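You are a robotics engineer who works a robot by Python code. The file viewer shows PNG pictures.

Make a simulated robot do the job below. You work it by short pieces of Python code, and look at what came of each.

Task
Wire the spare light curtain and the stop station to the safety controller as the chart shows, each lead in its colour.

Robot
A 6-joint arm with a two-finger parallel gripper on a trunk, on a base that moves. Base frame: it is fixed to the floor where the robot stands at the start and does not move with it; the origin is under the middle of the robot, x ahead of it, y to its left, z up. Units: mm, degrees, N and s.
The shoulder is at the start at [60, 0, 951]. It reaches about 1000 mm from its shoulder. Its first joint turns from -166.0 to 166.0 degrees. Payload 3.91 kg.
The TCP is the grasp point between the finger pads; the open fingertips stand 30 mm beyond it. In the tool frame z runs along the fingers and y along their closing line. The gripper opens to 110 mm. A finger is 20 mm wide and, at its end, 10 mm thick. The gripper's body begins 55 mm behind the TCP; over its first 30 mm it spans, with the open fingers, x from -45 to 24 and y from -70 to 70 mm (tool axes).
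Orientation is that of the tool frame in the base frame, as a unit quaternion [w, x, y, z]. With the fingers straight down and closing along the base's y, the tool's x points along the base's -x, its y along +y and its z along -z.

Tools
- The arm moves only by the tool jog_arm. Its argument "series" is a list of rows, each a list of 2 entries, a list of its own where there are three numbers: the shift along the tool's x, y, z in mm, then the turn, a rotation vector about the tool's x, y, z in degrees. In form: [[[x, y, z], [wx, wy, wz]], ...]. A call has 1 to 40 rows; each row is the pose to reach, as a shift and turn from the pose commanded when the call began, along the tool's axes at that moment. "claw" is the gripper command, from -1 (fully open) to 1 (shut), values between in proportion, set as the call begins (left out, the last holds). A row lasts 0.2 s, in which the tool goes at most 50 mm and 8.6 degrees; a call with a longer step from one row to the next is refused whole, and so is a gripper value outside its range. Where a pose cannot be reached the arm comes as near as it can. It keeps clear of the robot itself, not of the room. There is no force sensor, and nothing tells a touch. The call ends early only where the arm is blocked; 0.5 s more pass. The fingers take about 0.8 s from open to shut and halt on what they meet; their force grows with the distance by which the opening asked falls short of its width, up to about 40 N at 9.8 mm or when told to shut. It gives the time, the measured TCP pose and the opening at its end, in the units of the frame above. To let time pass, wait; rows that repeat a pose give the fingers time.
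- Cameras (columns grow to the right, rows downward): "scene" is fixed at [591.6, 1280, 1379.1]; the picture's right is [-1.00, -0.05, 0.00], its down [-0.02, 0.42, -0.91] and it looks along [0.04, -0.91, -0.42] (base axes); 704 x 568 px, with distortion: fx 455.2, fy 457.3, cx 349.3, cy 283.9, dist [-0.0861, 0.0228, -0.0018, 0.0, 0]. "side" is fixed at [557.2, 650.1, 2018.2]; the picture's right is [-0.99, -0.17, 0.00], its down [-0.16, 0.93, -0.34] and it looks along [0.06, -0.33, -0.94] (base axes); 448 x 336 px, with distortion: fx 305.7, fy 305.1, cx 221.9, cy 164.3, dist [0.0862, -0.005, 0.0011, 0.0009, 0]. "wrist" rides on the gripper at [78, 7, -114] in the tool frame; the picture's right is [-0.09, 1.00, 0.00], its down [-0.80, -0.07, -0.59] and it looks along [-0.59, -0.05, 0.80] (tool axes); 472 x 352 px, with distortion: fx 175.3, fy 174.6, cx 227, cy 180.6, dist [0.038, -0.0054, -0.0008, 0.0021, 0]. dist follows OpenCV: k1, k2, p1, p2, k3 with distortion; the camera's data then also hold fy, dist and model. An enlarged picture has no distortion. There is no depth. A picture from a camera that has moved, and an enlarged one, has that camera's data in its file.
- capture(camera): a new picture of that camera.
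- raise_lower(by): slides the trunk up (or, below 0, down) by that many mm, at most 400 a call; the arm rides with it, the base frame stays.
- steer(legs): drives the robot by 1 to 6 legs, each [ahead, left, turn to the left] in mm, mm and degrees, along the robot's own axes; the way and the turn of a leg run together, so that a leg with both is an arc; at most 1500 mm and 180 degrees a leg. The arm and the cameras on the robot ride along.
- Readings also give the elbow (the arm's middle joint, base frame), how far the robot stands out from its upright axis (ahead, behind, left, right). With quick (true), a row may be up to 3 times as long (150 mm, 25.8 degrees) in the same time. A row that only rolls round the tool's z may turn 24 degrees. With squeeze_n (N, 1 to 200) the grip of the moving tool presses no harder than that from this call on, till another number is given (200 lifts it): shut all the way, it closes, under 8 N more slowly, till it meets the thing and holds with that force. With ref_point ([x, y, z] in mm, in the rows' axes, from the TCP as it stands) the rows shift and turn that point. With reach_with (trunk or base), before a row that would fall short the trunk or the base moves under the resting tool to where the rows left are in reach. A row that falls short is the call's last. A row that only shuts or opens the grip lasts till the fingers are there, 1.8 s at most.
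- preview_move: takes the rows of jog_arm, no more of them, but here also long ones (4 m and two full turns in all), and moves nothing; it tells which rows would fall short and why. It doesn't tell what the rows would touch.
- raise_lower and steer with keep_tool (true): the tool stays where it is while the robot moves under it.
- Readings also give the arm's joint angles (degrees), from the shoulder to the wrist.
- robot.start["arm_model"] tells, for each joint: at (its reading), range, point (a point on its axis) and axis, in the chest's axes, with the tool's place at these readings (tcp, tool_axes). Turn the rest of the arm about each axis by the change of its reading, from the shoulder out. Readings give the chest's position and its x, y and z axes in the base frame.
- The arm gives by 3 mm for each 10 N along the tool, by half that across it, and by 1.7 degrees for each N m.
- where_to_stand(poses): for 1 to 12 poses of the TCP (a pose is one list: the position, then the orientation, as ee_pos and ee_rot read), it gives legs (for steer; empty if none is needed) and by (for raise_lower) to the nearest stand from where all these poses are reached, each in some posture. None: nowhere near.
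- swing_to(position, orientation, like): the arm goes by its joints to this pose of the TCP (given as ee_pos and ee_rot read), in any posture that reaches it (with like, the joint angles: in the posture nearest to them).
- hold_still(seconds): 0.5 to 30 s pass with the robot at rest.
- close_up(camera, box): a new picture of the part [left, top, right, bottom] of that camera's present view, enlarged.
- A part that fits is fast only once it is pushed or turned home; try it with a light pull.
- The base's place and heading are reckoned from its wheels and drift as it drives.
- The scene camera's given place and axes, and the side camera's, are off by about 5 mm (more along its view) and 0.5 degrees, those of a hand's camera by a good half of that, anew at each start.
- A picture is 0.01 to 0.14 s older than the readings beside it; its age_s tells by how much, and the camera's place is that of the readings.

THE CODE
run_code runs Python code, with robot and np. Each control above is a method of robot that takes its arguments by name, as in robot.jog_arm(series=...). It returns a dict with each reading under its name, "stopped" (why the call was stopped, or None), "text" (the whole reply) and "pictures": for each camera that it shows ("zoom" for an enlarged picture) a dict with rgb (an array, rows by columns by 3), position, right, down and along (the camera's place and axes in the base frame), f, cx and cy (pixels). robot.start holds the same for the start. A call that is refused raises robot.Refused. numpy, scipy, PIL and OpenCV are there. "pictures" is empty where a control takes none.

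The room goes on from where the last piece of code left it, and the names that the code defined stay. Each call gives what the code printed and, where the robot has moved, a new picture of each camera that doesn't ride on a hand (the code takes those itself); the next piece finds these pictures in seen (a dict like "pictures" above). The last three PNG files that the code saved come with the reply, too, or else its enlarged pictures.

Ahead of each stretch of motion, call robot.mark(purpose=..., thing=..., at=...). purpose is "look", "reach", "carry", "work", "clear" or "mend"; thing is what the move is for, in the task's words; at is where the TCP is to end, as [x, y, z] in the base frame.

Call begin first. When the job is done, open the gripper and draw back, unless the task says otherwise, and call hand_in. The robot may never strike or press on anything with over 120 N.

Request:
begin()

```text
The code runs in /workdir/runs/start0.
t: 0.0
ee_pos: [101.7, 325.4, 1173.0]
ee_rot: [0.0, 0.0, 1.0, 0.0]
grip_width: 110.0
joint angles: [-94.0, 1.1, 0.0, 81.7, 0.0, 97.2, 94.0]
elbow: [64.6, -42.1, 1382.4]
trunk travel left (down, up): [-366.0, 174.0]
robot x, y, heading: [-0.7, 1.8, -0.2]
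stands out: [280.0, 280.0, 396.0, 280.0]
chest position: [-0.3, 1.9, 951.7]
chest axes: [[1.0, 0.0, 0.0005], [0.0, 1.0, -0.0006], [-0.0005, 0.0006, 1.0]]
at 0 s; pictures: scene, side
```

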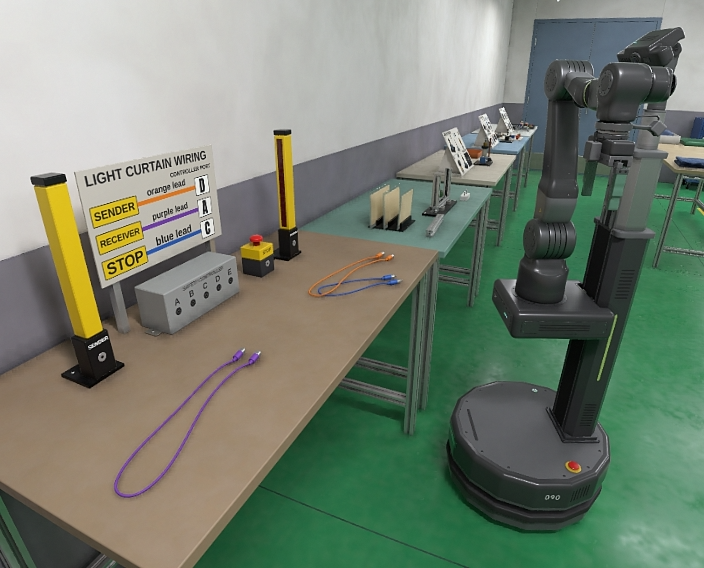

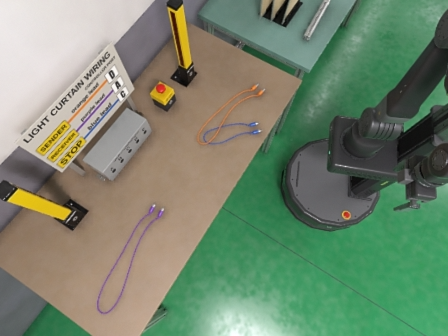

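```python
import pprint
from PIL import Image
st=robot.start
print({k:(v if k not in('pictures',) else None) for k,v in st.items()})
for k,p in st['pictures'].items():
    print(k,{a:b for a,b in p.items() if a!='rgb'})
r=robot.close_up(camera='scene',box=[70,135,240,290]); 
print(r['text']); print({a:b for a,b in r['pictures']['zoom'].items() if a!='rgb'})
Image.fromarray(r['pictures']['zoom']['rgb']).save('a.png')
r=robot.close_up(camera='scene',box=[125,235,255,345]); Image.fromarray(r['pictures']['zoom']['rgb']).save('b.png')
r=robot.close_up(camera='scene',box=[295,225,415,320]); Image.fromarray(r['pictures']['zoom']['rgb']).save('c.png')
```

```text
{'stopped': None, 'text': 't: 0.0\nee_pos: [101.7, 325.4, 1173.0]\nee_rot: [0.0, 0.0, 1.0, 0.0]\ngrip_width: 110.0\njoint angles: [-94.0, 1.1, 0.0, 81.7, 0.0, 97.2, 94.0]\nelbow: [64.6, -42.1, 1382.4]\ntrunk travel left (down, up): [-366.0, 174.0]\nrobot x, y, heading: [-0.7, 1.8, -0.2]\nstands out: [280.0, 280.0, 396.0, 280.0]\nchest position: [-0.3, 1.9, 951.7]\nchest axes: [[1.0, 0.0, 0.0005], [0.0, 1.0, -0.0006], [-0.0005, 0.0006, 1.0]]', 't': 0.0, 'ee_pos': [101.7, 325.4, 1173.0], 'ee_rot': [0.0, 0.0, 1.0, 0.0], 'grip_width': 110.0, 'joint angles': [-94.0, 1.1, 0.0, 81.7, 0.0, 97.2, 94.0], 'elbow': [64.6, -42.1, 1382.4], 'trunk travel left (down, up)': [-366.0, 174.0], 'robot x, y, heading': [-0.7, 1.8, -0.2], 'stands out': [280.0, 280.0, 396.0, 280.0], 'chest position': [-0.3, 1.9, 951.7], 'chest axes': [[1.0, 0.0, 0.0005], [0.0, 1.0, -0.0006], [-0.0005, 0.0006, 1.0]], 'pictures': None, 'arm_model': {'at': [-93.98, 1.11, 0.0, 81.72, 0.0, 97.17, 93.98], 'range': [[-164.0, 164.0], [-84.0, 118.0], [0.0, 0.0], [2.0, 152.0], [-164.0, 164.0], [-115.0, 115.0], [-172.0, 172.0]], 'point': [[60.4, -0.5, -179.9], [60.4, -0.6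, 0.1], [60.3, 1.8, 129.1], [63.5, -42.5, 430.9], [55.2, 77.8, 395.8], [103.3, 324.6, 426.5], [103.2, 324.7, 356.5]], 'axis': [[-0.0005, 0.0006, -1.0], [-0.9976, -0.0693, 0.0004], [0.0, 0.0, 0.0], [-0.9976, -0.0693, 0.0004], [-0.0687, 0.9897, 0.1255], [-0.9976, -0.0693, 0.0004], [-0.0004, 0.0007, -1.0]], 'slides': [False, False, False, False, False, False, False], 'tcp': [103.2, 324.7, 221.5], 'tool_axes': [[-1.0, 0.0, 0.0004], [0.0, 1.0, 0.0007], [-0.0004, 0.0007, -1.0]]}}
scene {'position': array([ 591.6, 1280. , 1379.1]), 'right': array([-0.9988, -0.0494,  0.    ]), 'down': array([-0.0206,  0.4172, -0.9086]), 'along': array([ 0.0448, -0.9075, -0.4177]), 'f': 455.2, 'cx': 349.3, 'cy': 283.9, 'fy': 457.3, 'dist': array([-0.0861,  0.0228, -0.0018,  0.    ,  0.    ]), 'model': 'radial', 'age_s': 0.037}
wrist {'position': array([  23.2,  332.8, 1284.7]), 'right': array([ 0.0902,  0.9959, -0.0011]), 'down': array([ 0.7998, -0.0717,  0.5959]), 'along': array([ 0.5935, -0.0547, -0.803 ]), 'f': 175.3, 'cx': 227.0, 'cy': 180.6, 'fy': 174.6, 'dist': array([ 0.038 , -0.0054, -0.0008,  0.0021,  0.    ]), 'model': 'radial', 'age_s': 0.044}
side {'position': array([ 557.2,  650.1, 2018.2]), 'right': array([-0.9859, -0.1672,  0.    ]), 'down': array([-0.1574,  0.9283, -0.3368]), 'along': array([ 0.0563, -0.332 , -0.9416]), 'f': 305.7, 'cx': 221.9, 'cy': 164.3, 'fy': 305.1, 'dist': array([ 0.0862, -0.005 ,  0.0011,  0.0009,  0.    ]), 'model': 'radial', 'age_s': 0.05}
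3.56 times; it has an f, cx and cy of its own
{'position': array([ 591.6, 1280. , 1379.1]), 'right': array([-0.9988, -0.0494,  0.    ]), 'down': array([-0.0206,  0.4172, -0.9086]), 'along': array([ 0.0448, -0.9075, -0.4177]), 'f': 1619.6, 'cx': 1063.5, 'cy': 546.1, 'age_s': 0.037}
at 0 s; pictures: a.png, b.png, c.png
```

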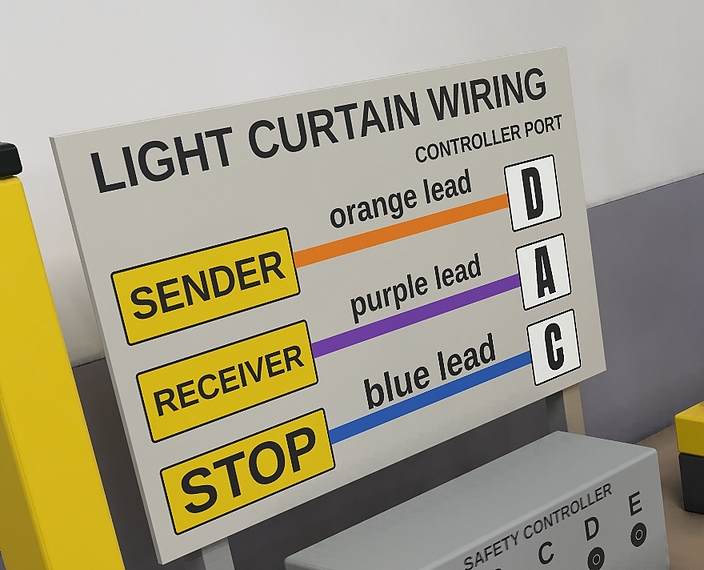

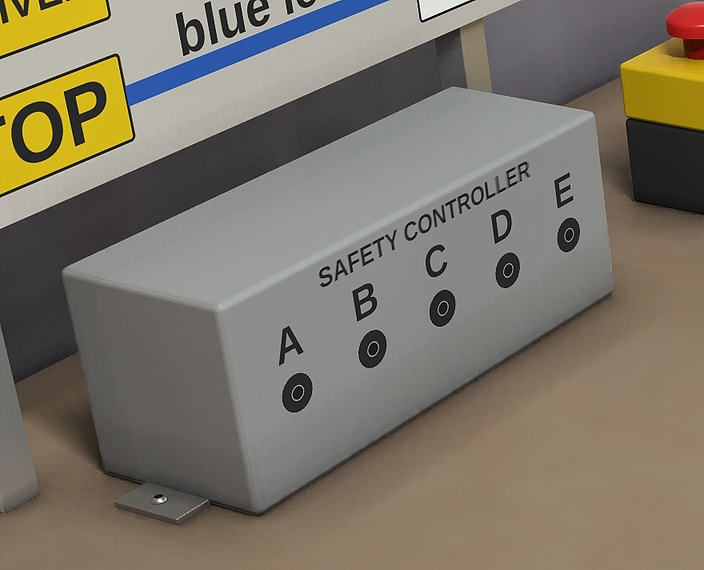

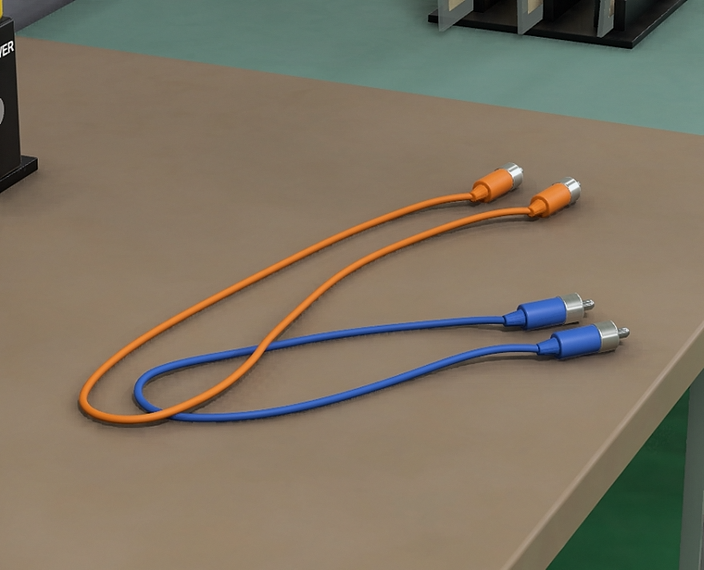

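```python
def zoom(cam,box,name=None):
    r=robot.close_up(camera=cam,box=box); p=r['pictures']['zoom']
    if name: Image.fromarray(p['rgb']).save(name)
    return p
Z={}
Z['s_send']=zoom('scene',[50,310,150,395],'a.png')
Z['s_stop']=zoom('scene',[225,205,325,290],'b.png')
Z['s_purp']=zoom('scene',[205,330,285,395],'c.png')
```

```text
at 0 s; pictures: a.png, b.png, c.png
```

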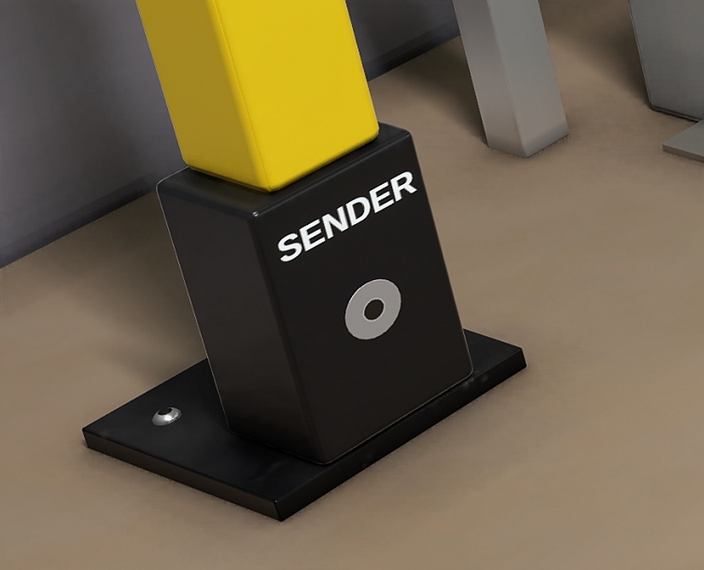

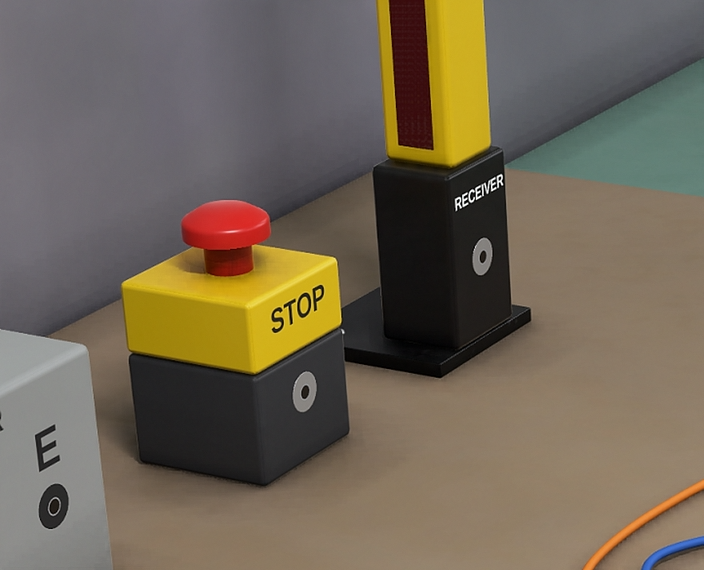

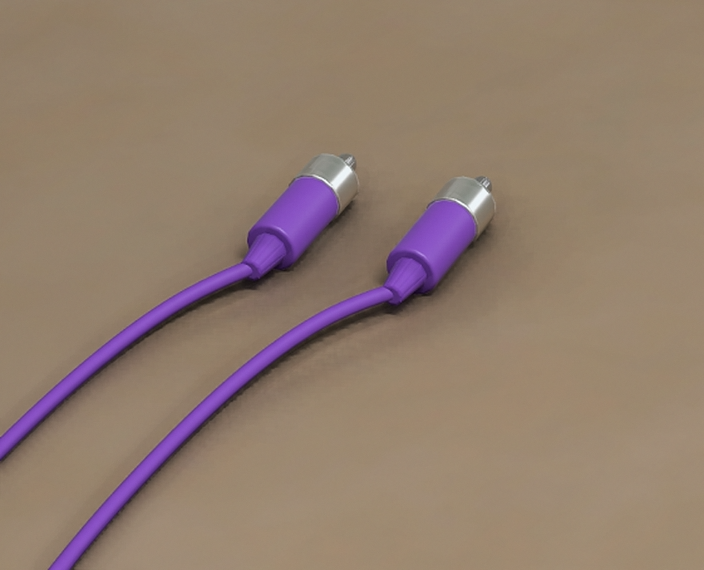

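```python
Z['d_or']=zoom('side',[190,70,290,155],'a.png')
Z['d_ctrl']=zoom('side',[70,95,180,190],'b.png')
Z['d_stop']=zoom('side',[135,50,215,120],'c.png')
```

```text
at 0 s; pictures: a.png, b.png, c.png
```

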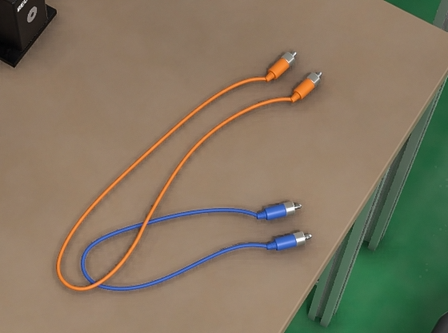

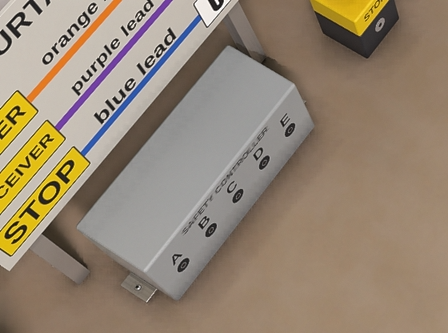

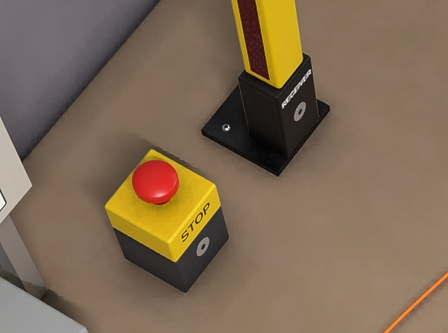

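```python
import cv2
from scipy.spatial.transform import Rotation as Rot
np.set_printoptions(precision=2,suppress=True,linewidth=150)
def ray(p,uv):
    u,v=uv
    if 'dist' in p and p['dist'] is not None:
        K=np.array([[p['f'],0,p['cx']],[0,p.get('fy',p['f']),p['cy']],[0,0,1]])
        x,y=cv2.undistortPoints(np.array([[[u,v]]],float),K,np.array(p['dist']))[0,0]
    else: x,y=(u-p['cx'])/p['f'],(v-p['cy'])/p.get('fy',p['f'])
    d=np.array(p['right'])*x+np.array(p['down'])*y+np.array(p['along'])
    return np.array(p['position'],float),d/np.linalg.norm(d)
def proj(p,X):
    X=np.atleast_2d(np.array(X,float))-p['position']
    c=np.stack([X@p['right'],X@p['down'],X@p['along']],1)
    K=np.array([[p['f'],0,p['cx']],[0,p.get('fy',p['f']),p['cy']],[0,0,1]])
    d=np.array(p['dist']) if 'dist' in p else np.zeros(5)
    return cv2.projectPoints(c,np.zeros(3),np.zeros(3),K,d)[0].reshape(-1,2).squeeze()
def tri(*obs):
    A=np.zeros((3,3));b=np.zeros(3);R=[]
    for p,uv in obs:
        o,d=ray(p,uv);M=np.eye(3)-np.outer(d,d);A+=M;b+=M@o;R.append((o,M))
    X=np.linalg.solve(A,b)
    return X,[round(float(np.linalg.norm(M@(X-o))),2) for o,M in R]
def onz(p,uv,z):
    o,d=ray(p,uv);return o+d*(z-o[2])/d[2]
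def onplane(p,uv,P,n):
    o,d=ray(p,uv);return o+d*((np.array(P)-o)@n)/(d@n)
def up(p,name,s=2):
    im=p['rgb'];Image.fromarray(cv2.resize(im,None,fx=s,fy=s,interpolation=cv2.INTER_CUBIC)).save(name)
Z['d6_ctrl']=zoom('side',[90,120,164,176]); up(Z['d6_ctrl'],'a.png')
Z['d6_send']=zoom('side',[35,185,109,241]); up(Z['d6_send'],'b.png')
Z['d6_stop']=zoom('side',[140,58,214,114]); up(Z['d6_stop'],'c.png')
```

```text
at 0 s; pictures: a.png, b.png, c.png
```

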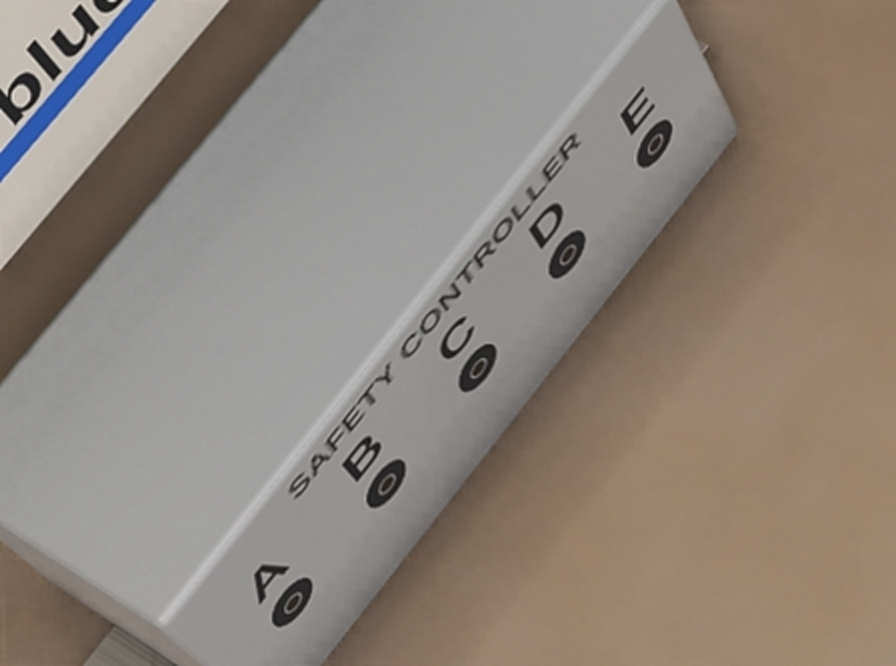

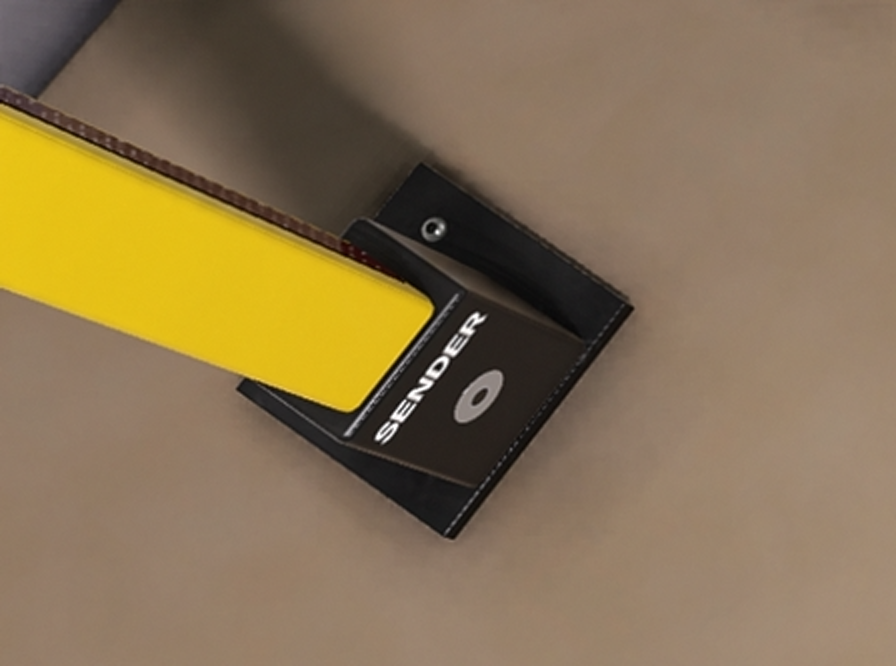

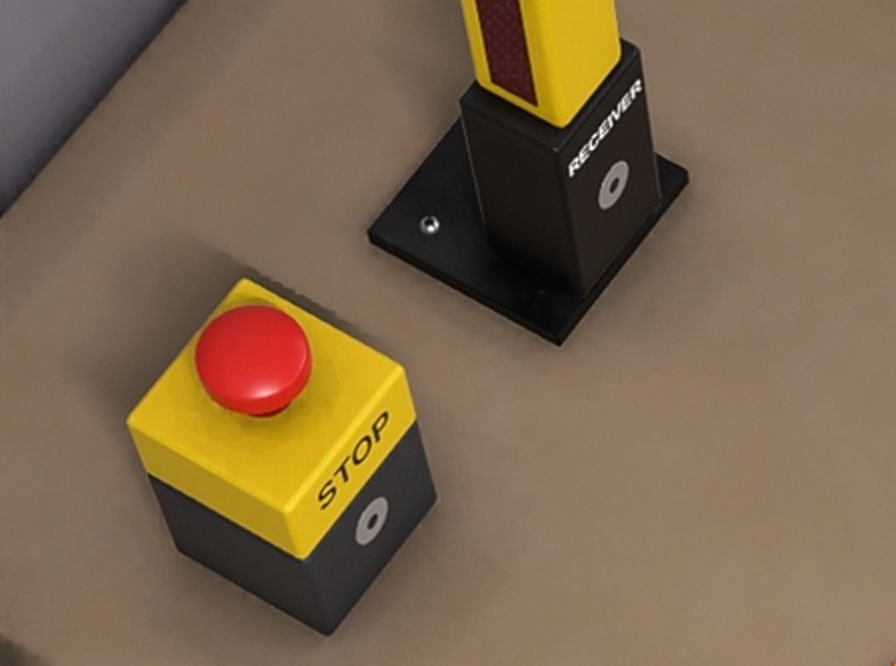

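```python
Z['s_ctrl']=zoom('scene',[125,235,255,345])
Z['s_or']=zoom('scene',[295,225,415,320])
def h(u,v): return ((u+.5)/2-.5,(v+.5)/2-.5)
S={}
for k,a,b in [('A',(297,392),(292,602)),('B',(372,348),(386,483)),('C',(442,308),(477.5,367.5)),('D',(507.5,270),(567,253.5)),('E',(568,235),(654.5,144))]:
    S[k]=tri((Z['s_ctrl'],a),(Z['d6_ctrl'],h(*b)))
S['send']=tri((Z['s_send'],(373,309)),(Z['d6_send'],h(479,396)))
S['stop']=tri((Z['s_stop'],(304.5,392)),(Z['d6_stop'],h(372,520.5)))
S['recv']=tri((Z['s_stop'],(482.5,257)),(Z['d6_stop'],h(613,184.5)))
S['stop_corner_bottom']=tri((Z['s_stop'],(265,484)),(Z['d6_stop'],h(329,635)))
S['stop_corner_bottomR']=tri((Z['s_stop'],(349,433)),(Z['d6_stop'],h(437,499)))
S['recv_plate_bot']=tri((Z['s_stop'],(442,377)),(Z['d6_stop'],h(560,345)))
S['recv_plate_botR']=tri((Z['s_stop'],(531,320)),(Z['d6_stop'],h(688,182)))
S['send_plate_bot']=tri((Z['s_send'],(282,520)),(Z['d6_send'],h(454,539)))
S['send_plate_botR']=tri((Z['s_send'],(526,365)),(Z['d6_send'],h(634,308)))
S['ctrl_botR']=tri((Z['s_ctrl'],(612,293)),(Z['d6_ctrl'],h(737,130)))
S['ctrl_topL']=tri((Z['s_ctrl'],(220,308)),(Z['d6_ctrl'],h(163,622)))
S['button']=tri((Z['s_stop'],(226,212)),(Z['d6_stop'],h(252,352)))
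for k,v in S.items(): print(k,v)
Z['d6_or']=zoom('side',[215,75,289,140]); up(Z['d6_or'],'a.png')
Z['d6_pu']=zoom('side',[120,185,194,241]); up(Z['d6_pu'],'b.png')
Z['s6_or']=zoom('scene',[345,235,425,300]); up(Z['s6_or'],'c.png',1.5)
```

```text
A (array([1046.21,  341.6 ,  864.59]), [4.61, 4.61])
B (array([1027.27,  295.29,  864.55]), [4.94, 4.94])
C (array([1008.36,  249.09,  864.1 ]), [5.11, 5.11])
D (array([989.41, 202.56, 863.91]), [5.25, 5.25])
E (array([970.41, 156.77, 863.76]), [5.57, 5.57])
send (array([1129.84,  544.9 ,  864.62]), [3.84, 3.84])
stop (array([902.19,  -9.9 , 848.32]), [6.33, 6.33])
recv (array([ 841.69, -157.62,  862.91]), [6.97, 6.97])
stop_corner_bottom (array([916.32,  21.9 , 815.59]), [6.09, 6.09])
stop_corner_bottomR (array([890.1 , -42.25, 814.39]), [6.54, 6.54])
recv_plate_bot (array([ 858.38, -116.76,  813.97]), [6.53, 6.53])
recv_plate_botR (array([ 824.93, -197.71,  814.25]), [7.16, 7.16])
send_plate_bot (array([1147.  ,  586.07,  815.12]), [3.61, 3.61])
send_plate_botR (array([1113.07,  503.79,  815.42]), [3.91, 3.91])
ctrl_botR (array([959.95, 124.89, 813.93]), [5.83, 5.83])
ctrl_topL (array([1060.46,  370.4 ,  922.11]), [4.61, 4.61])
button (array([934.23, -21.4 , 931.12]), [6.5, 6.5])
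at 0 s; pictures: a.png, b.png, c.png
```

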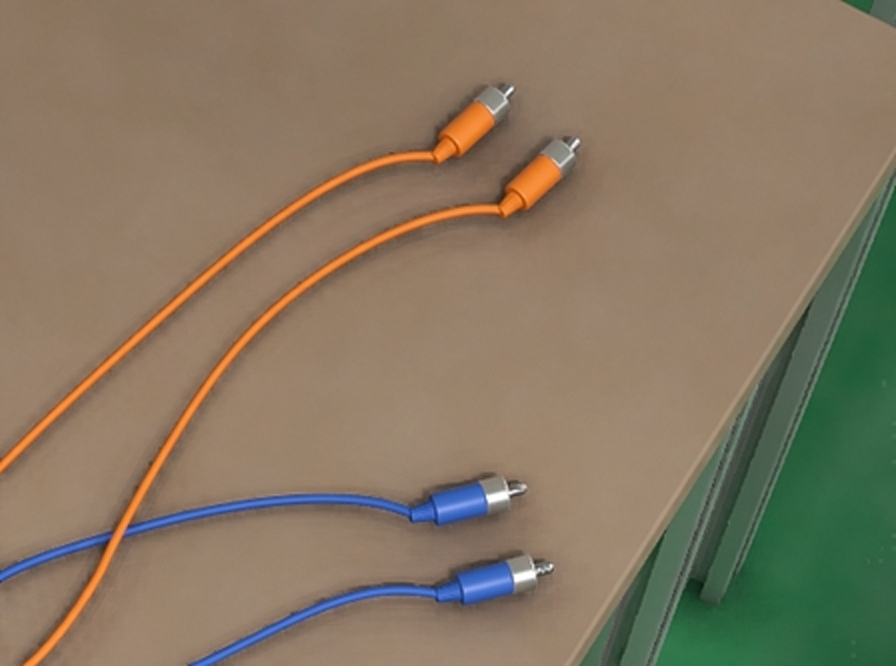

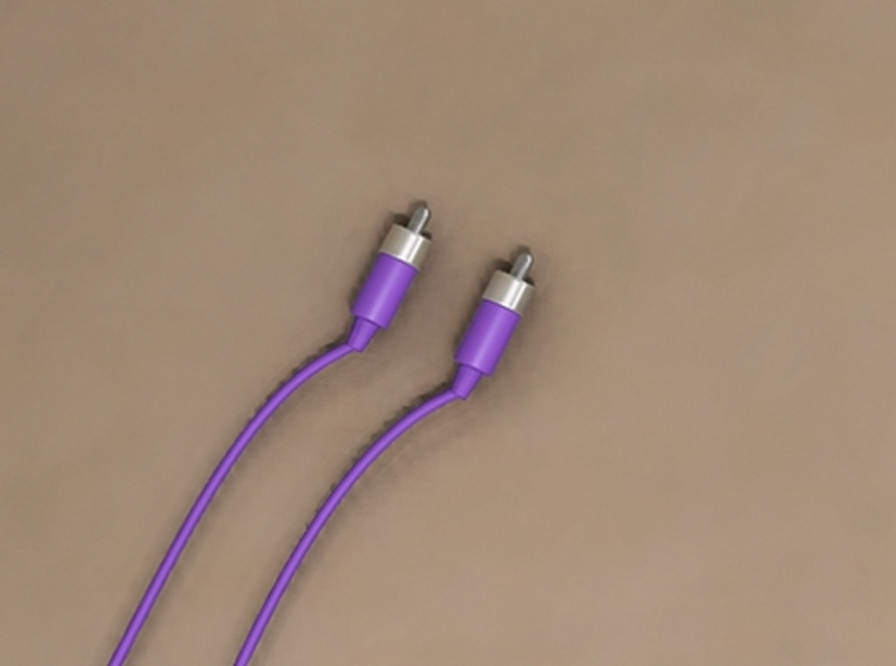

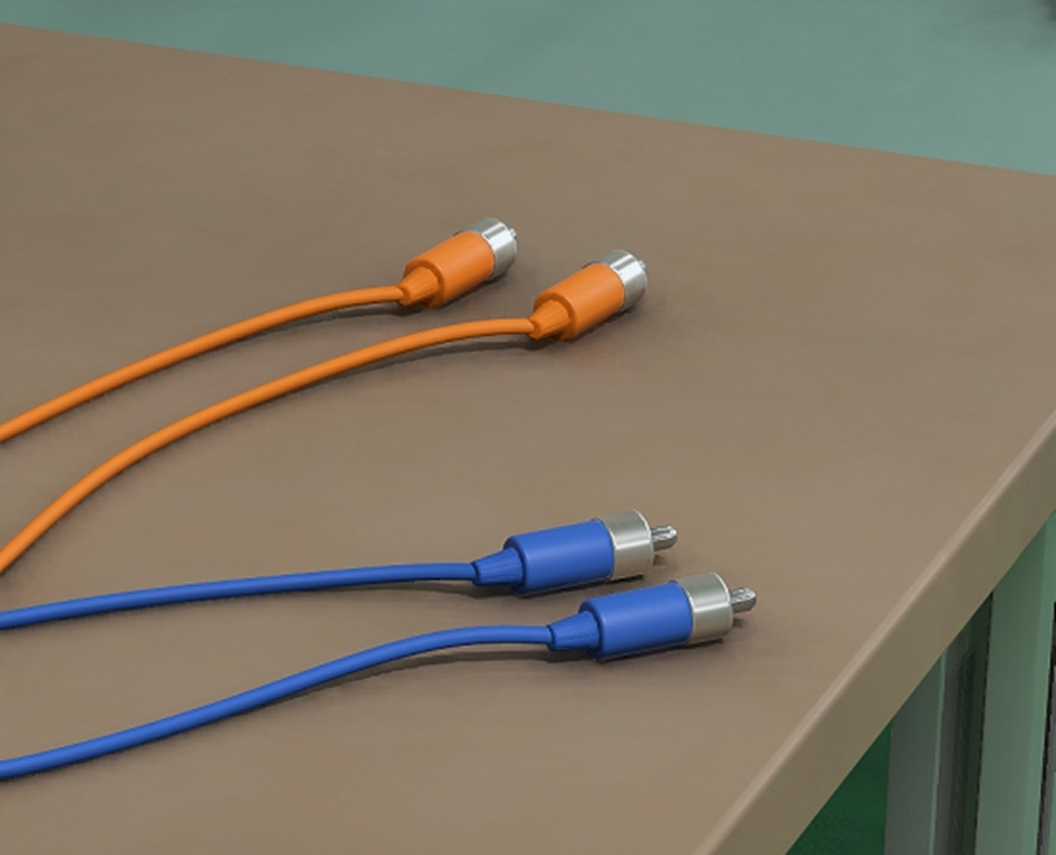

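```python
def h15(u,v): return ((u+.5)/1.5-.5,(v+.5)/1.5-.5)
uvec=S['send'][0]-S['recv'][0]; uvec[2]=0; uvec/=np.linalg.norm(uvec); nvec=np.array([uvec[1],-uvec[0],0]); print(uvec,nvec,np.degrees(np.arctan2(nvec[1],nvec[0])))
def T(X): return np.array([X@nvec,X@uvec,X[2]])
for k in S: print(k,T(S[k][0]))
PL={}
for k,ps,a,b,pd,c,d in [('or1',Z['s6_or'],h15(402,295),h15(515,233),Z['d6_or'],h(437,158),h(513,86)),
  ('or2',Z['s6_or'],h15(531,327),h15(646,264),Z['d6_or'],h(502,210),h(579,139)),
  ('bl1',Z['s6_or'],h15(474,574),h15(678,535),Z['d6_or'],h(412,514),h(527,487)),
  ('bl2',Z['s6_or'],h15(551,637),h15(756,597),Z['d6_or'],h(437,593),h(554,567)),
  ('pu1',Z['s_purp'],(250,271),(352,158),Z['d6_pu'],h(356,348),h(425,203)),
  ('pu2',Z['s_purp'],(392,295),(486,180),Z['d6_pu'],h(459,396),h(528,249))]:
    t,e1=tri((ps,a),(pd,c)); f,e2=tri((ps,b),(pd,d)); PL[k]=(t,f)
    print(k,t,f,e1,e2,'len',np.linalg.norm(f-t),'yaw',np.degrees(np.arctan2(*(f-t)[1::-1])),T(t),T(f))
sd=st['pictures']['side']; sc=st['pictures']['scene']
for uv in [(301,80),(200,27),(138,335),(220,208),(0,270),(90,335)]: X=onz(sd,uv,815);print('side',uv,X,T(X))
for uv in [(438,251),(300,231),(198,560),(0,482),(130,567)]: X=onz(sc,uv,815);print('scene',uv,X,T(X))
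def plen(p,pts):
    P=np.array([onz(p,q,817) for q in pts]); return np.linalg.norm(np.diff(P,axis=0),axis=1).sum(),np.array([T(x)[:2] for x in P])
print(plen(Z['d_or'],[(267,78),(240,82),(205,102),(160,140),(110,185),(75,230),(59,265),(66,285),(85,289),(110,275),(135,245),(155,205),(180,165),(215,128),(260,103),(292,98)]))
print(plen(Z['d_or'],[(258,214),(225,209),(180,214),(130,228),(95,242),(83,262),(92,282),(120,289),(165,279),(210,257),(245,245),(268,246)]))
print(plen(sc,[(233,360),(215,371),(190,398),(160,428),(130,460),(115,485),(120,496),(140,493),(165,472),(185,440),(205,405),(228,377),(248,363)]))
Image.fromarray(st['pictures']['wrist']['rgb']).resize((944,704)).save('a.png')
zoom('scene',[480,10,704,240],'b.png');zoom('side',[310,20,448,230],'c.png');
```

```text
[0.38 0.93 0.  ] [ 0.93 -0.38  0.  ] -22.301933559266615
A [838.32 713.07 864.59]
B [838.37 663.04 864.55]
C [838.41 613.12 864.1 ]
D [838.53 562.87 863.91]
E [838.33 513.3  863.76]
send [838.54 932.9  864.62]
stop [838.46 333.2  848.32]
recv [838.54 173.58 862.91]
stop_corner_bottom [839.47 367.99 815.59]
stop_corner_bottomR [839.55 298.69 814.39]
recv_plate_bot [838.48 217.72 813.97]
recv_plate_botR [838.25 130.14 814.25]
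send_plate_bot [838.79 977.51 815.12]
send_plate_botR [838.63 888.5  815.42]
ctrl_botR [840.74 479.84 813.93]
ctrl_topL [840.58 745.12 922.11]
button [872.46 334.73 931.12]
or1 [ 566.45 -143.83  822.85] [ 537.58 -185.24  824.6 ] [7.6, 7.6] [7.01, 7.01] len 50.51290455964349 yaw -124.87941450709639 [578.66  81.89 822.85] [567.67  32.62 824.6 ]
or2 [ 534.49 -121.94  823.49] [ 504.95 -162.27  825.5 ] [7.34, 7.34] [6.6, 6.6] len 50.03026866784536 yaw -126.21938898561847 [540.78  90.01 823.49] [528.76  41.49 825.5 ]
bl1 [551.87  31.77 823.74] [505.25  12.11 825.93] [6.35, 6.35] [5.91, 5.91] len 50.64443735697548 yaw -157.13820421109628 [498.53 238.82 823.74] [462.86 202.94 825.93]
bl2 [535.89  66.78 824.42] [489.41  47.73 826.7 ] [5.77, 5.77] [5.92, 5.92] len 50.28009620988719 yaw -157.7078929310361 [470.46 265.15 824.42] [434.69 229.89 826.7 ]
pu1 [877.31 480.63 822.97] [865.75 429.47 823.54] [4.1, 4.1] [3.47, 3.47] len 52.45726938714828 yaw -102.73102274847629 [629.29 777.61 822.97] [638.01 725.88 823.54]
pu2 [839.54 490.34 823.92] [828.25 438.95 824.18] [3.73, 3.73] [3.58, 3.58] len 52.61950632044492 yaw -102.38461912740186 [590.66 772.26 823.92] [599.72 720.43 824.18]
side (301, 80) [ 340.95 -239.82  815.  ] [406.46 -92.49 815.  ]
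side (200, 27) [ 854.43 -460.74  815.  ] [ 965.36 -102.03  815.  ]
side (138, 335) [807.25 880.96 815.  ] [ 412.55 1121.41  815.  ]
side (220, 208) [605.75 409.04 815.  ] [405.21 608.32 815.  ]
side (0, 270) [1342.92  752.96  815.  ] [ 956.73 1206.26  815.  ]
side (90, 335) [965.89 903.88 815.  ] [ 550.63 1202.81  815.  ]
scene (438, 251) [ 352.92 -237.25  815.  ] [416.55 -85.57 815.  ]
scene (300, 231) [ 872.43 -435.97  815.  ] [972.61 -72.28 815.  ]
scene (198, 560) [806.82 922.67 815.  ] [ 396.33 1159.83  815.  ]
scene (0, 482) [1164.17  826.04  815.  ] [ 763.61 1206.04  815.  ]
scene (130, 567) [891.78 939.84 815.  ] [ 468.41 1207.96  815.  ]
(np.float64(742.9116648951916), array([[573.81,  74.06],
       [597.65,  95.26],
       [618.25, 139.58],
       [635.93, 209.32],
       [653.19, 287.8 ],
       [655.89, 355.32],
       [647.53, 400.06],
       [627.95, 415.92],
       [607.85, 408.97],
       [593.77, 380.64],
       [589.87, 335.72],
       [597.16, 282.37],
       [599.84, 224.7 ],
       [590.89, 162.86],
       [563.87, 107.26],
       [535.92,  82.01]]))
(np.float64(445.471536097808), array([[494.17, 231.35],
       [528.44, 245.41],
       [567.69, 277.17],
       [605.61, 321.1 ],
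       [629.19, 355.93],
       [627.23, 383.17],
       [605.9 , 398.  ],
       [575.61, 388.88],
       [540.39, 352.98],
       [512.37, 304.52],
       [487.17, 271.73],
       [465.09, 259.4 ]]))
(np.float64(783.5978045733297), array([[ 642.4 ,  768.54],
       [ 651.04,  818.19],
       [ 636.18,  910.04],
       [ 625.83,  998.45],
       [ 613.53, 1077.14],
       [ 593.44, 1124.55],
       [ 569.61, 1135.5 ],
       [ 546.89, 1117.4 ],
       [ 543.14, 1069.35],
       [ 564.61, 1000.75],
       [ 595.86,  913.15],
       [ 612.81,  822.89],
       [ 605.86,  763.48]]))
at 0 s; pictures: a.png, b.png, c.png
```

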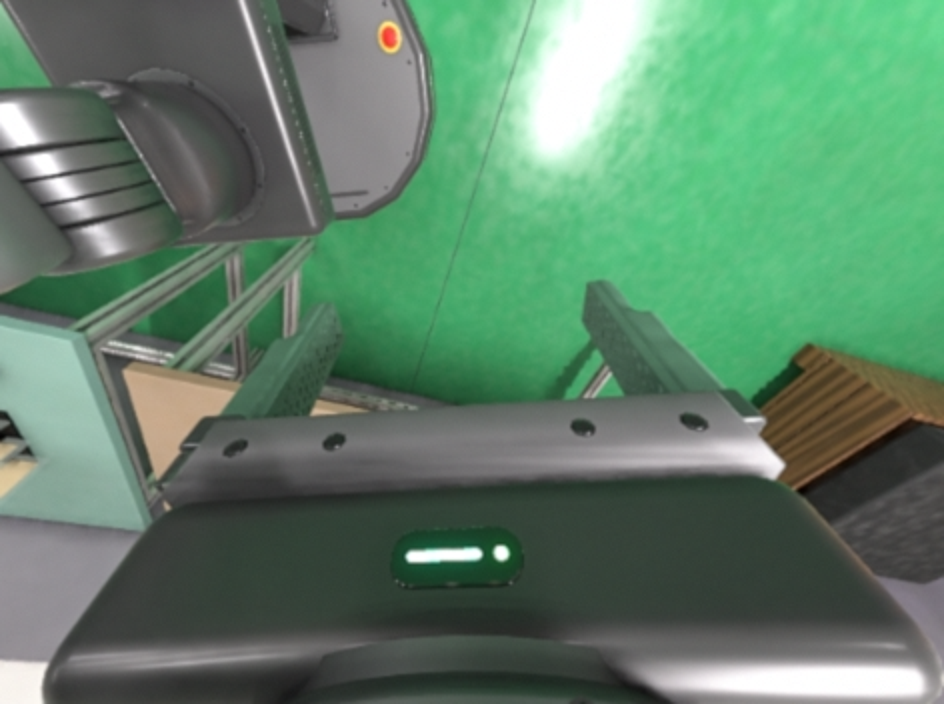

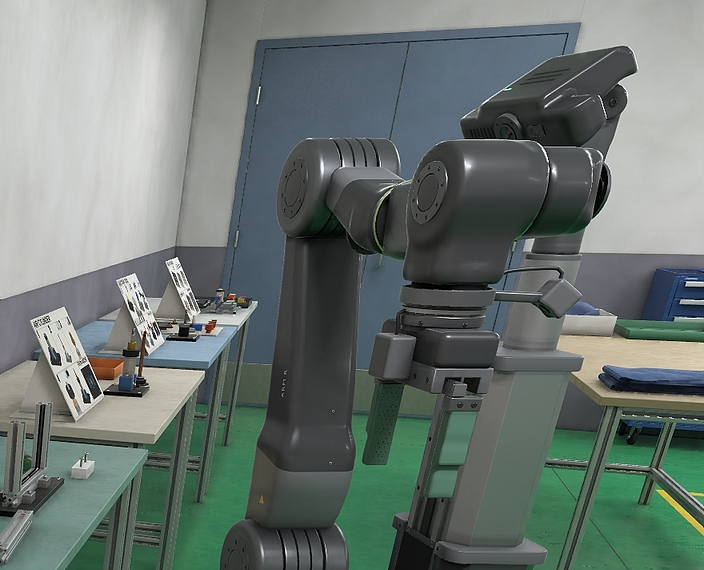

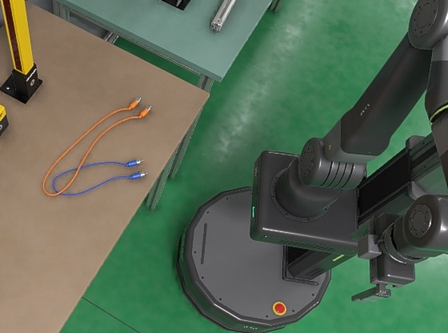

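```python
TILT=25.
def Rtool(yaw,tilt=TILT):
    y=np.radians(yaw);t=np.radians(tilt)
    f=np.array([np.cos(y),np.sin(y),0]);k=np.array([0,0,1.])
    z=f*np.sin(t)-k*np.cos(t); x=-f*np.cos(t)-k*np.sin(t)
    return np.stack([x,np.cross(z,x),z],1)
def quat(R): q=Rot.from_matrix(R).as_quat(); return [float(q[3]),*map(float,q[:3])]
def Rq(q): return Rot.from_quat([q[1],q[2],q[3],q[0]]).as_matrix()
poses=[]
for k,(t,f) in PL.items():
    R=Rtool(np.degrees(np.arctan2(*(f-t)[1::-1]))); poses.append([*map(float,t+(f-t)*.4-R[:,2]*27),*quat(R)])
for k in ['A','C','D','send','stop','recv']:
    R=Rtool(-22.3); poses.append([*map(float,S[k][0]-nvec*21-R[:,2]*27),*quat(R)])
r=robot.where_to_stand(poses=poses); print(r['text'])
Z['w0L']=zoom('wrist',[110,135,200,215],'a.png');Z['w0R']=zoom('wrist',[275,130,365,210],'b.png')
Z['s0_grip']=zoom('scene',[565,120,665,225],'c.png')
```

```text
legs: [[375.0, 375.0, 0.0]]
by: 0.0
at 0 s; pictures: scene, side, a.png, b.png, c.png
```

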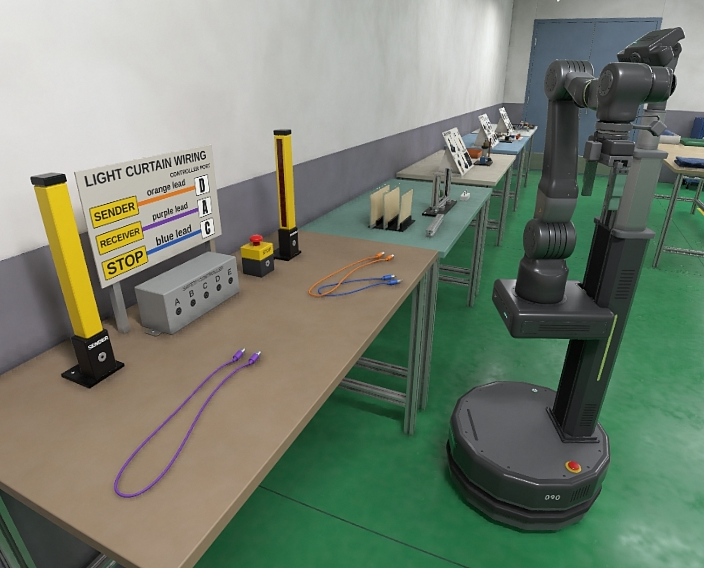

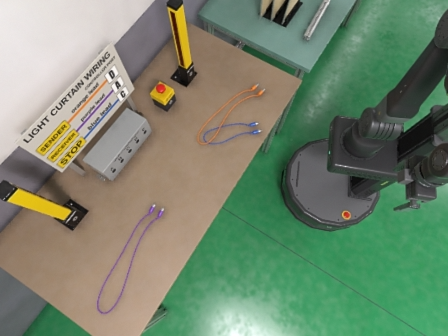

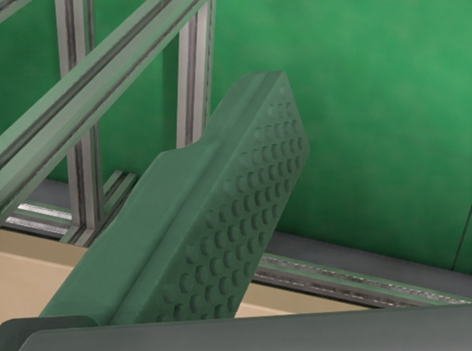

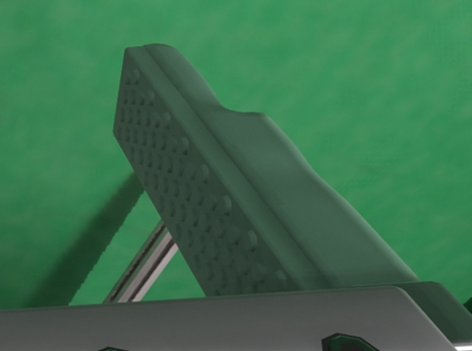

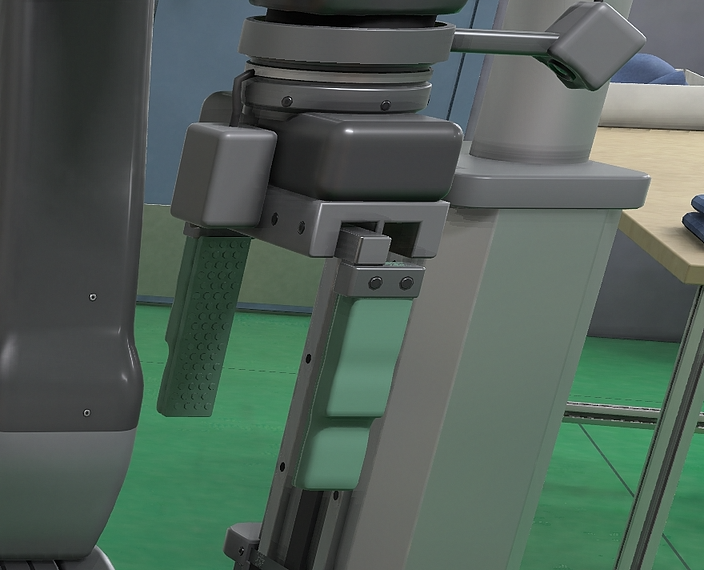

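```python
from scipy.optimize import least_squares
AM=st['arm_model']; JI=[0,1,3,4,5,6]
def fk(q):
    p=np.array(AM['tcp'],float);R=np.array(AM['tool_axes'],float).T
    for i in JI[::-1]:
        a=np.array(AM['axis'][i]);a=a/np.linalg.norm(a);Q=Rot.from_rotvec(a*np.radians(q[i]-AM['at'][i])).as_matrix();c=np.array(AM['point'][i])
        p=c+Q@(p-c);R=Q@R
    return p,R
def ik(p,R,chest,head,q0):
    H=Rot.from_euler('z',head,degrees=True).as_matrix();pl=H.T@(np.array(p)-chest);Rl=H.T@R
    def f(x):
        q=np.zeros(7);q[JI]=x;a,B=fk(q);return np.r_[a-pl,Rot.from_matrix(B.T@Rl).as_rotvec()*200]
    s=least_squares(f,np.array(q0,float)[JI]);q=np.zeros(7);q[JI]=s.x;return q,np.linalg.norm(s.fun)
for n0,u0 in [(90,560),(115,560),(150,560)]:
    ch=nvec*n0+uvec*u0+[0,0,951.7];print(n0,u0,ch)
    for nm,P in zip(list(PL)+['A','C','D','send','stop','recv'],poses):
        az=np.degrees(np.arctan2(P[1]-ch[1],P[0]-ch[0]))+22.3
        q,e=ik(P[:3],Rq(P[3:]),ch,-22.3,[-az,40,0,80,0,60,40]);print(nm,q,round(e,1))
print(tri((sc,(495,281)),(sd,(336,117))),tri((sc,(512,316)),(sd,(330,170))))
```

```text
90 560 [295.78 483.96 951.7 ]
or1 [ 36.7   52.49   0.    72.3  -30.87  48.75  85.22] 0.0
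or2 [ 38.36  49.16   0.    79.36 -32.69  45.44  87.61] 0.0
bl1 [ 26.61  41.04   0.    95.47 -29.18  55.47 127.54] 0.0
bl2 [ 25.25  37.69   0.   102.18 -29.73  53.17 130.96] 0.0
pu1 [-38.46  47.55   0.    81.58 -24.02  65.58 131.79] 0.0
pu2 [-40.69  44.07   0.    88.59 -24.11  62.94 134.83] 0.0
A [-21.28  47.95   0.    70.62 -14.22  38.81  30.6 ] 0.0
C [-11.88  45.92   0.    73.56  -8.5   36.28  17.65] 0.0
D [-6.91 45.61  0.   73.52 -4.99 36.11 10.29] 0.0
send [-38.48  59.37   0.    48.72 -19.16  53.42  47.45] 0.0
stop [ 15.66  51.23   0.    62.58   9.72  42.39 -21.47] 0.0
recv [ 28.87  59.63   0.    42.28  14.13  56.65 -34.43] 0.0
115 560 [318.91 474.47 951.7 ]
or1 [ 38.24  50.59   0.    76.43 -31.86  46.2   85.35] 0.0
or2 [ 40.06  47.42   0.    83.15 -33.8   43.01  87.65] 0.0
bl1 [ 28.1   39.22   0.    99.38 -30.4   53.15 127.74] 0.0
bl2 [ 26.81  35.91   0.   106.   -31.09  50.91 131.19] 0.0
pu1 [-40.16  45.53   0.    85.73 -23.89  64.16 134.05] 0.0
pu2 [-42.6   42.19   0.    92.43 -23.87  61.72 137.15] 0.0
A [-22.16  45.34   0.    75.94 -15.65  36.38  32.96] 0.0
C [-12.4   43.3    0.    78.79  -9.45  33.77  19.13] 0.0
D [-7.22 42.97  0.   78.69 -5.55 33.62 11.16] 0.0
send [-39.79  56.56   0.    54.64 -20.44  50.92  50.25] 0.0
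stop [ 16.34  48.65   0.    67.55  10.6   40.15 -23.03] 0.0
recv [ 29.93  56.78   0.    47.85  15.05  54.28 -36.48] 0.0
150 560 [351.29 461.19 951.7 ]
or1 [ 40.58  48.11   0.    81.81 -33.34  42.76  85.38] 0.0
or2 [ 42.65  45.15   0.    88.1  -35.45  39.71  87.55] 0.0
bl1 [ 30.46  36.79   0.   104.62 -32.34  49.96 127.96] 0.0
bl2 [ 29.31  33.53   0.   111.13 -33.26  47.78 131.45] 0.0
pu1 [-42.76  42.86   0.    91.19 -23.57  62.38 137.27] 0.0
pu2 [-45.55  39.68   0.    97.47 -23.36  60.22 140.46] 0.0
A [-23.51  41.85   0.    83.05 -17.97  33.24  36.68] 0.0
C [-13.21  39.75   0.    85.8  -11.03  30.48  21.54] 0.0
D [-7.7  39.41  0.   85.6  -6.49 30.33 12.59] 0.0
send [-41.76  52.99   0.    62.14 -22.33  47.92  54.35] 0.0
stop [ 17.39  45.22   0.    74.03  12.    37.34 -25.44] 0.0
recv [ 31.55  53.15   0.    54.83  16.41  51.48 -39.49] 0.0
(array([ 167.52, -106.08,  763.07]), [8.41, 8.41]) (array([184.64, 159.4 , 776.18]), [9.0, 9.0])
at 0 s; pictures: none, as the robot has not moved
```

```python
tgt=nvec*100+uvec*560
d=tgt[:2]-np.array([-0.7,1.8]); th=np.radians(-22.1); a=-(th/2+np.radians(-0.2))
leg=np.array([[np.cos(a),-np.sin(a)],[np.sin(a),np.cos(a)]])@d/(np.sin(th/2)/(th/2))
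end=tgt+Rot.from_euler('z',-22.1,degrees=True).apply([102.4,323.6,1173])
robot.mark(purpose='reach',thing='orange lead',at=[float(x) for x in end])
r=robot.steer(legs=[[float(leg[0]),float(leg[1]),-22.1]]); print(leg,tgt); print(r['text'])
```

```text
[207.82 532.11] [305.03 480.16   0.  ]
t: 3.1
ee_pos: [537.2, 744.4, 1171.3]
ee_rot: [-0.001, 0.201, 0.98, -0.001]
grip_width: 110.0
joint angles: [-93.9, 1.0, 0.0, 81.8, 0.0, 97.3, 93.9]
elbow: [358.2, 420.3, 1381.9]
trunk travel left (down, up): [-366.0, 174.0]
robot x, y, heading: [311.5, 486.0, -23.0]
stands out: [280.0, 280.0, 397.0, 280.0]
chest position: [313.8, 486.3, 951.8]
chest axes: [[0.9189, -0.3945, -0.0001], [0.3945, 0.9189, -0.002], [0.0009, 0.0018, 1.0]]
at 3 s; pictures: scene, side
```

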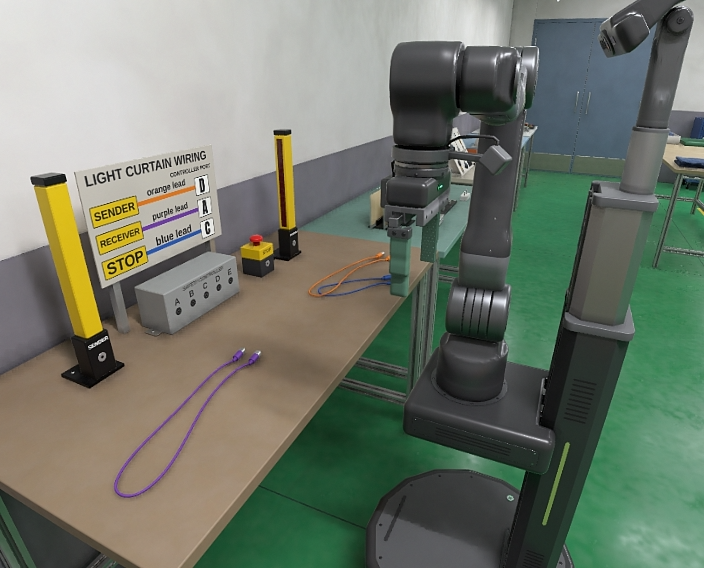

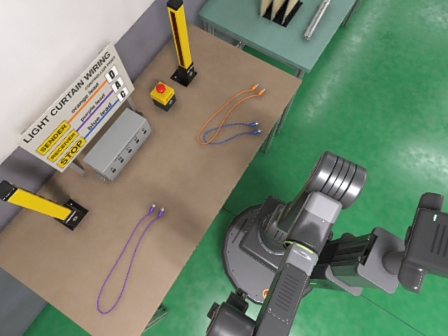

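```python
from scipy.spatial.transform import Slerp
from scipy.interpolate import CubicSpline, PchipInterpolator
LAST=r
CP=np.array(r['ee_pos'],float); CR=Rq(r['ee_rot'])
def clawfor(w): return float(1-2*w/110.)
def rows_from(Ps,Rs):
    return [[[float(x) for x in CR.T@(p-CP)],[float(x) for x in Rot.from_matrix(CR.T@R).as_rotvec(degrees=True)]] for p,R in zip(Ps,Rs)]
def plan(way,v=40,w=7,ease=True):
    # way: list of (pos,R); smooth path from the commanded pose, at most v mm and w degrees a row
    P=np.array([CP]+[np.array(p,float) for p,_ in way]);Rs=Rot.from_matrix([CR]+[R for _,R in way])
    seg=np.maximum(np.linalg.norm(np.diff(P,axis=0),axis=1)/v,np.degrees((Rs[:-1].inv()*Rs[1:]).magnitude())/w)+1e-6
    s=np.r_[0,np.cumsum(seg)]
    fp=PchipInterpolator(s,P) if len(P)>2 else (lambda t:P[0]+np.outer(t/s[-1],P[1]-P[0]))
    sl=Slerp(s,Rs);td=np.linspace(0,s[-1],600);Pd=fp(td);Rd=sl(np.clip(td,0,s[-1]))
    c=np.r_[0,np.cumsum(np.maximum(np.linalg.norm(np.diff(Pd,axis=0),axis=1)/v,np.degrees((Rd[:-1].inv()*Rd[1:]).magnitude())/w))]
    n=max(1,int(np.ceil(c[-1]-1e-6)));
    if ease and n>2: wts=np.r_[0.5,np.ones(n-1),0.5,0.2]
    else: wts=np.ones(n)
    t=np.interp(np.cumsum(wts)/wts.sum()*c[-1],c,td);t=np.clip(t,0,s[-1])
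    return list(fp(t)),list(sl(t).as_matrix())
def run(Ps,Rs,**kw):
    global CP,CR,LAST
    r=robot.jog_arm(series=rows_from(Ps,Rs),**kw);LAST=r
    CP=np.array(Ps[-1]);CR=np.array(Rs[-1])
    e=np.array(r['ee_pos'])-CP;er=Rot.from_matrix(CR.T@Rq(r['ee_rot'])).as_rotvec(degrees=True)
    print('t',r['t'],'rows',len(Ps),'stopped',r['stopped'],'T',T(np.array(r['ee_pos'])),'err(n,u,z)',T(e),'rot err',er,'grip',r['grip_width'],'q',r['joint angles'],'base',r['robot x, y, heading'],r['chest position'])
    if r['stopped']: print(r['text'])
    return r
def go(way,v=40,w=7,ease=True,**kw):
    Ps,Rs=plan(way,v,w,ease);return run(Ps,Rs,**kw)
def W(n,u,z): return nvec*n+uvec*u+np.array([0,0,z])
def mark(p,t,at): robot.mark(purpose=p,thing=t,at=[float(x) for x in at])
def yawof(v): return float(np.degrees(np.arctan2(v[1],v[0])))
def wcap(name=None,s=2):
    r=robot.capture(camera='wrist');p=r['pictures']['wrist'];p['tp']=np.array(LAST['ee_pos'],float);p['tR']=Rq(LAST['ee_rot'])
    if name: up(p,name,s)
    return p
def wzoom(box,name=None,s=2):
    p=zoom('wrist',[int(round(b)) for b in box]);p['tp']=np.array(LAST['ee_pos'],float);p['tR']=Rq(LAST['ee_rot'])
    if name: up(p,name,s)
    return p
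t,f=PL['or1'];yaw=yawof(f-t);R1=Rtool(yaw);c1=t+(f-t)*.4
hov=c1-R1[:,2]*27+[0,0,75]
mark('reach','orange lead',hov)
way=[(W(430,740,1130),Rtool(-40,6)),(W(560,430,1040),Rtool(-78,15)),(W(580,170,960),Rtool(-115,23)),(hov,R1)]
Ps,Rs=plan(way,45,7.5);print(len(Ps));print(robot.preview_move(series=rows_from(Ps,Rs))['text'])
r=run(Ps,Rs,claw=clawfor(30))
V={}
V['o1a']=wcap('a.png')
```

```text
25
every row is in reach
t 9.2 rows 25 stopped None T [575.91  71.61 924.6 ] err(n,u,z) [-0.84 -1.71  1.58] rot err [0.12 0.16 0.23] grip 30.0 q [37.2, 45.9, 0.0, 69.9, -27.3, 56.0, 78.5] base [315.4, 486.1, -23.0] [312.8, 483.8, 951.1]
at 9 s; pictures: scene, side, a.png
```

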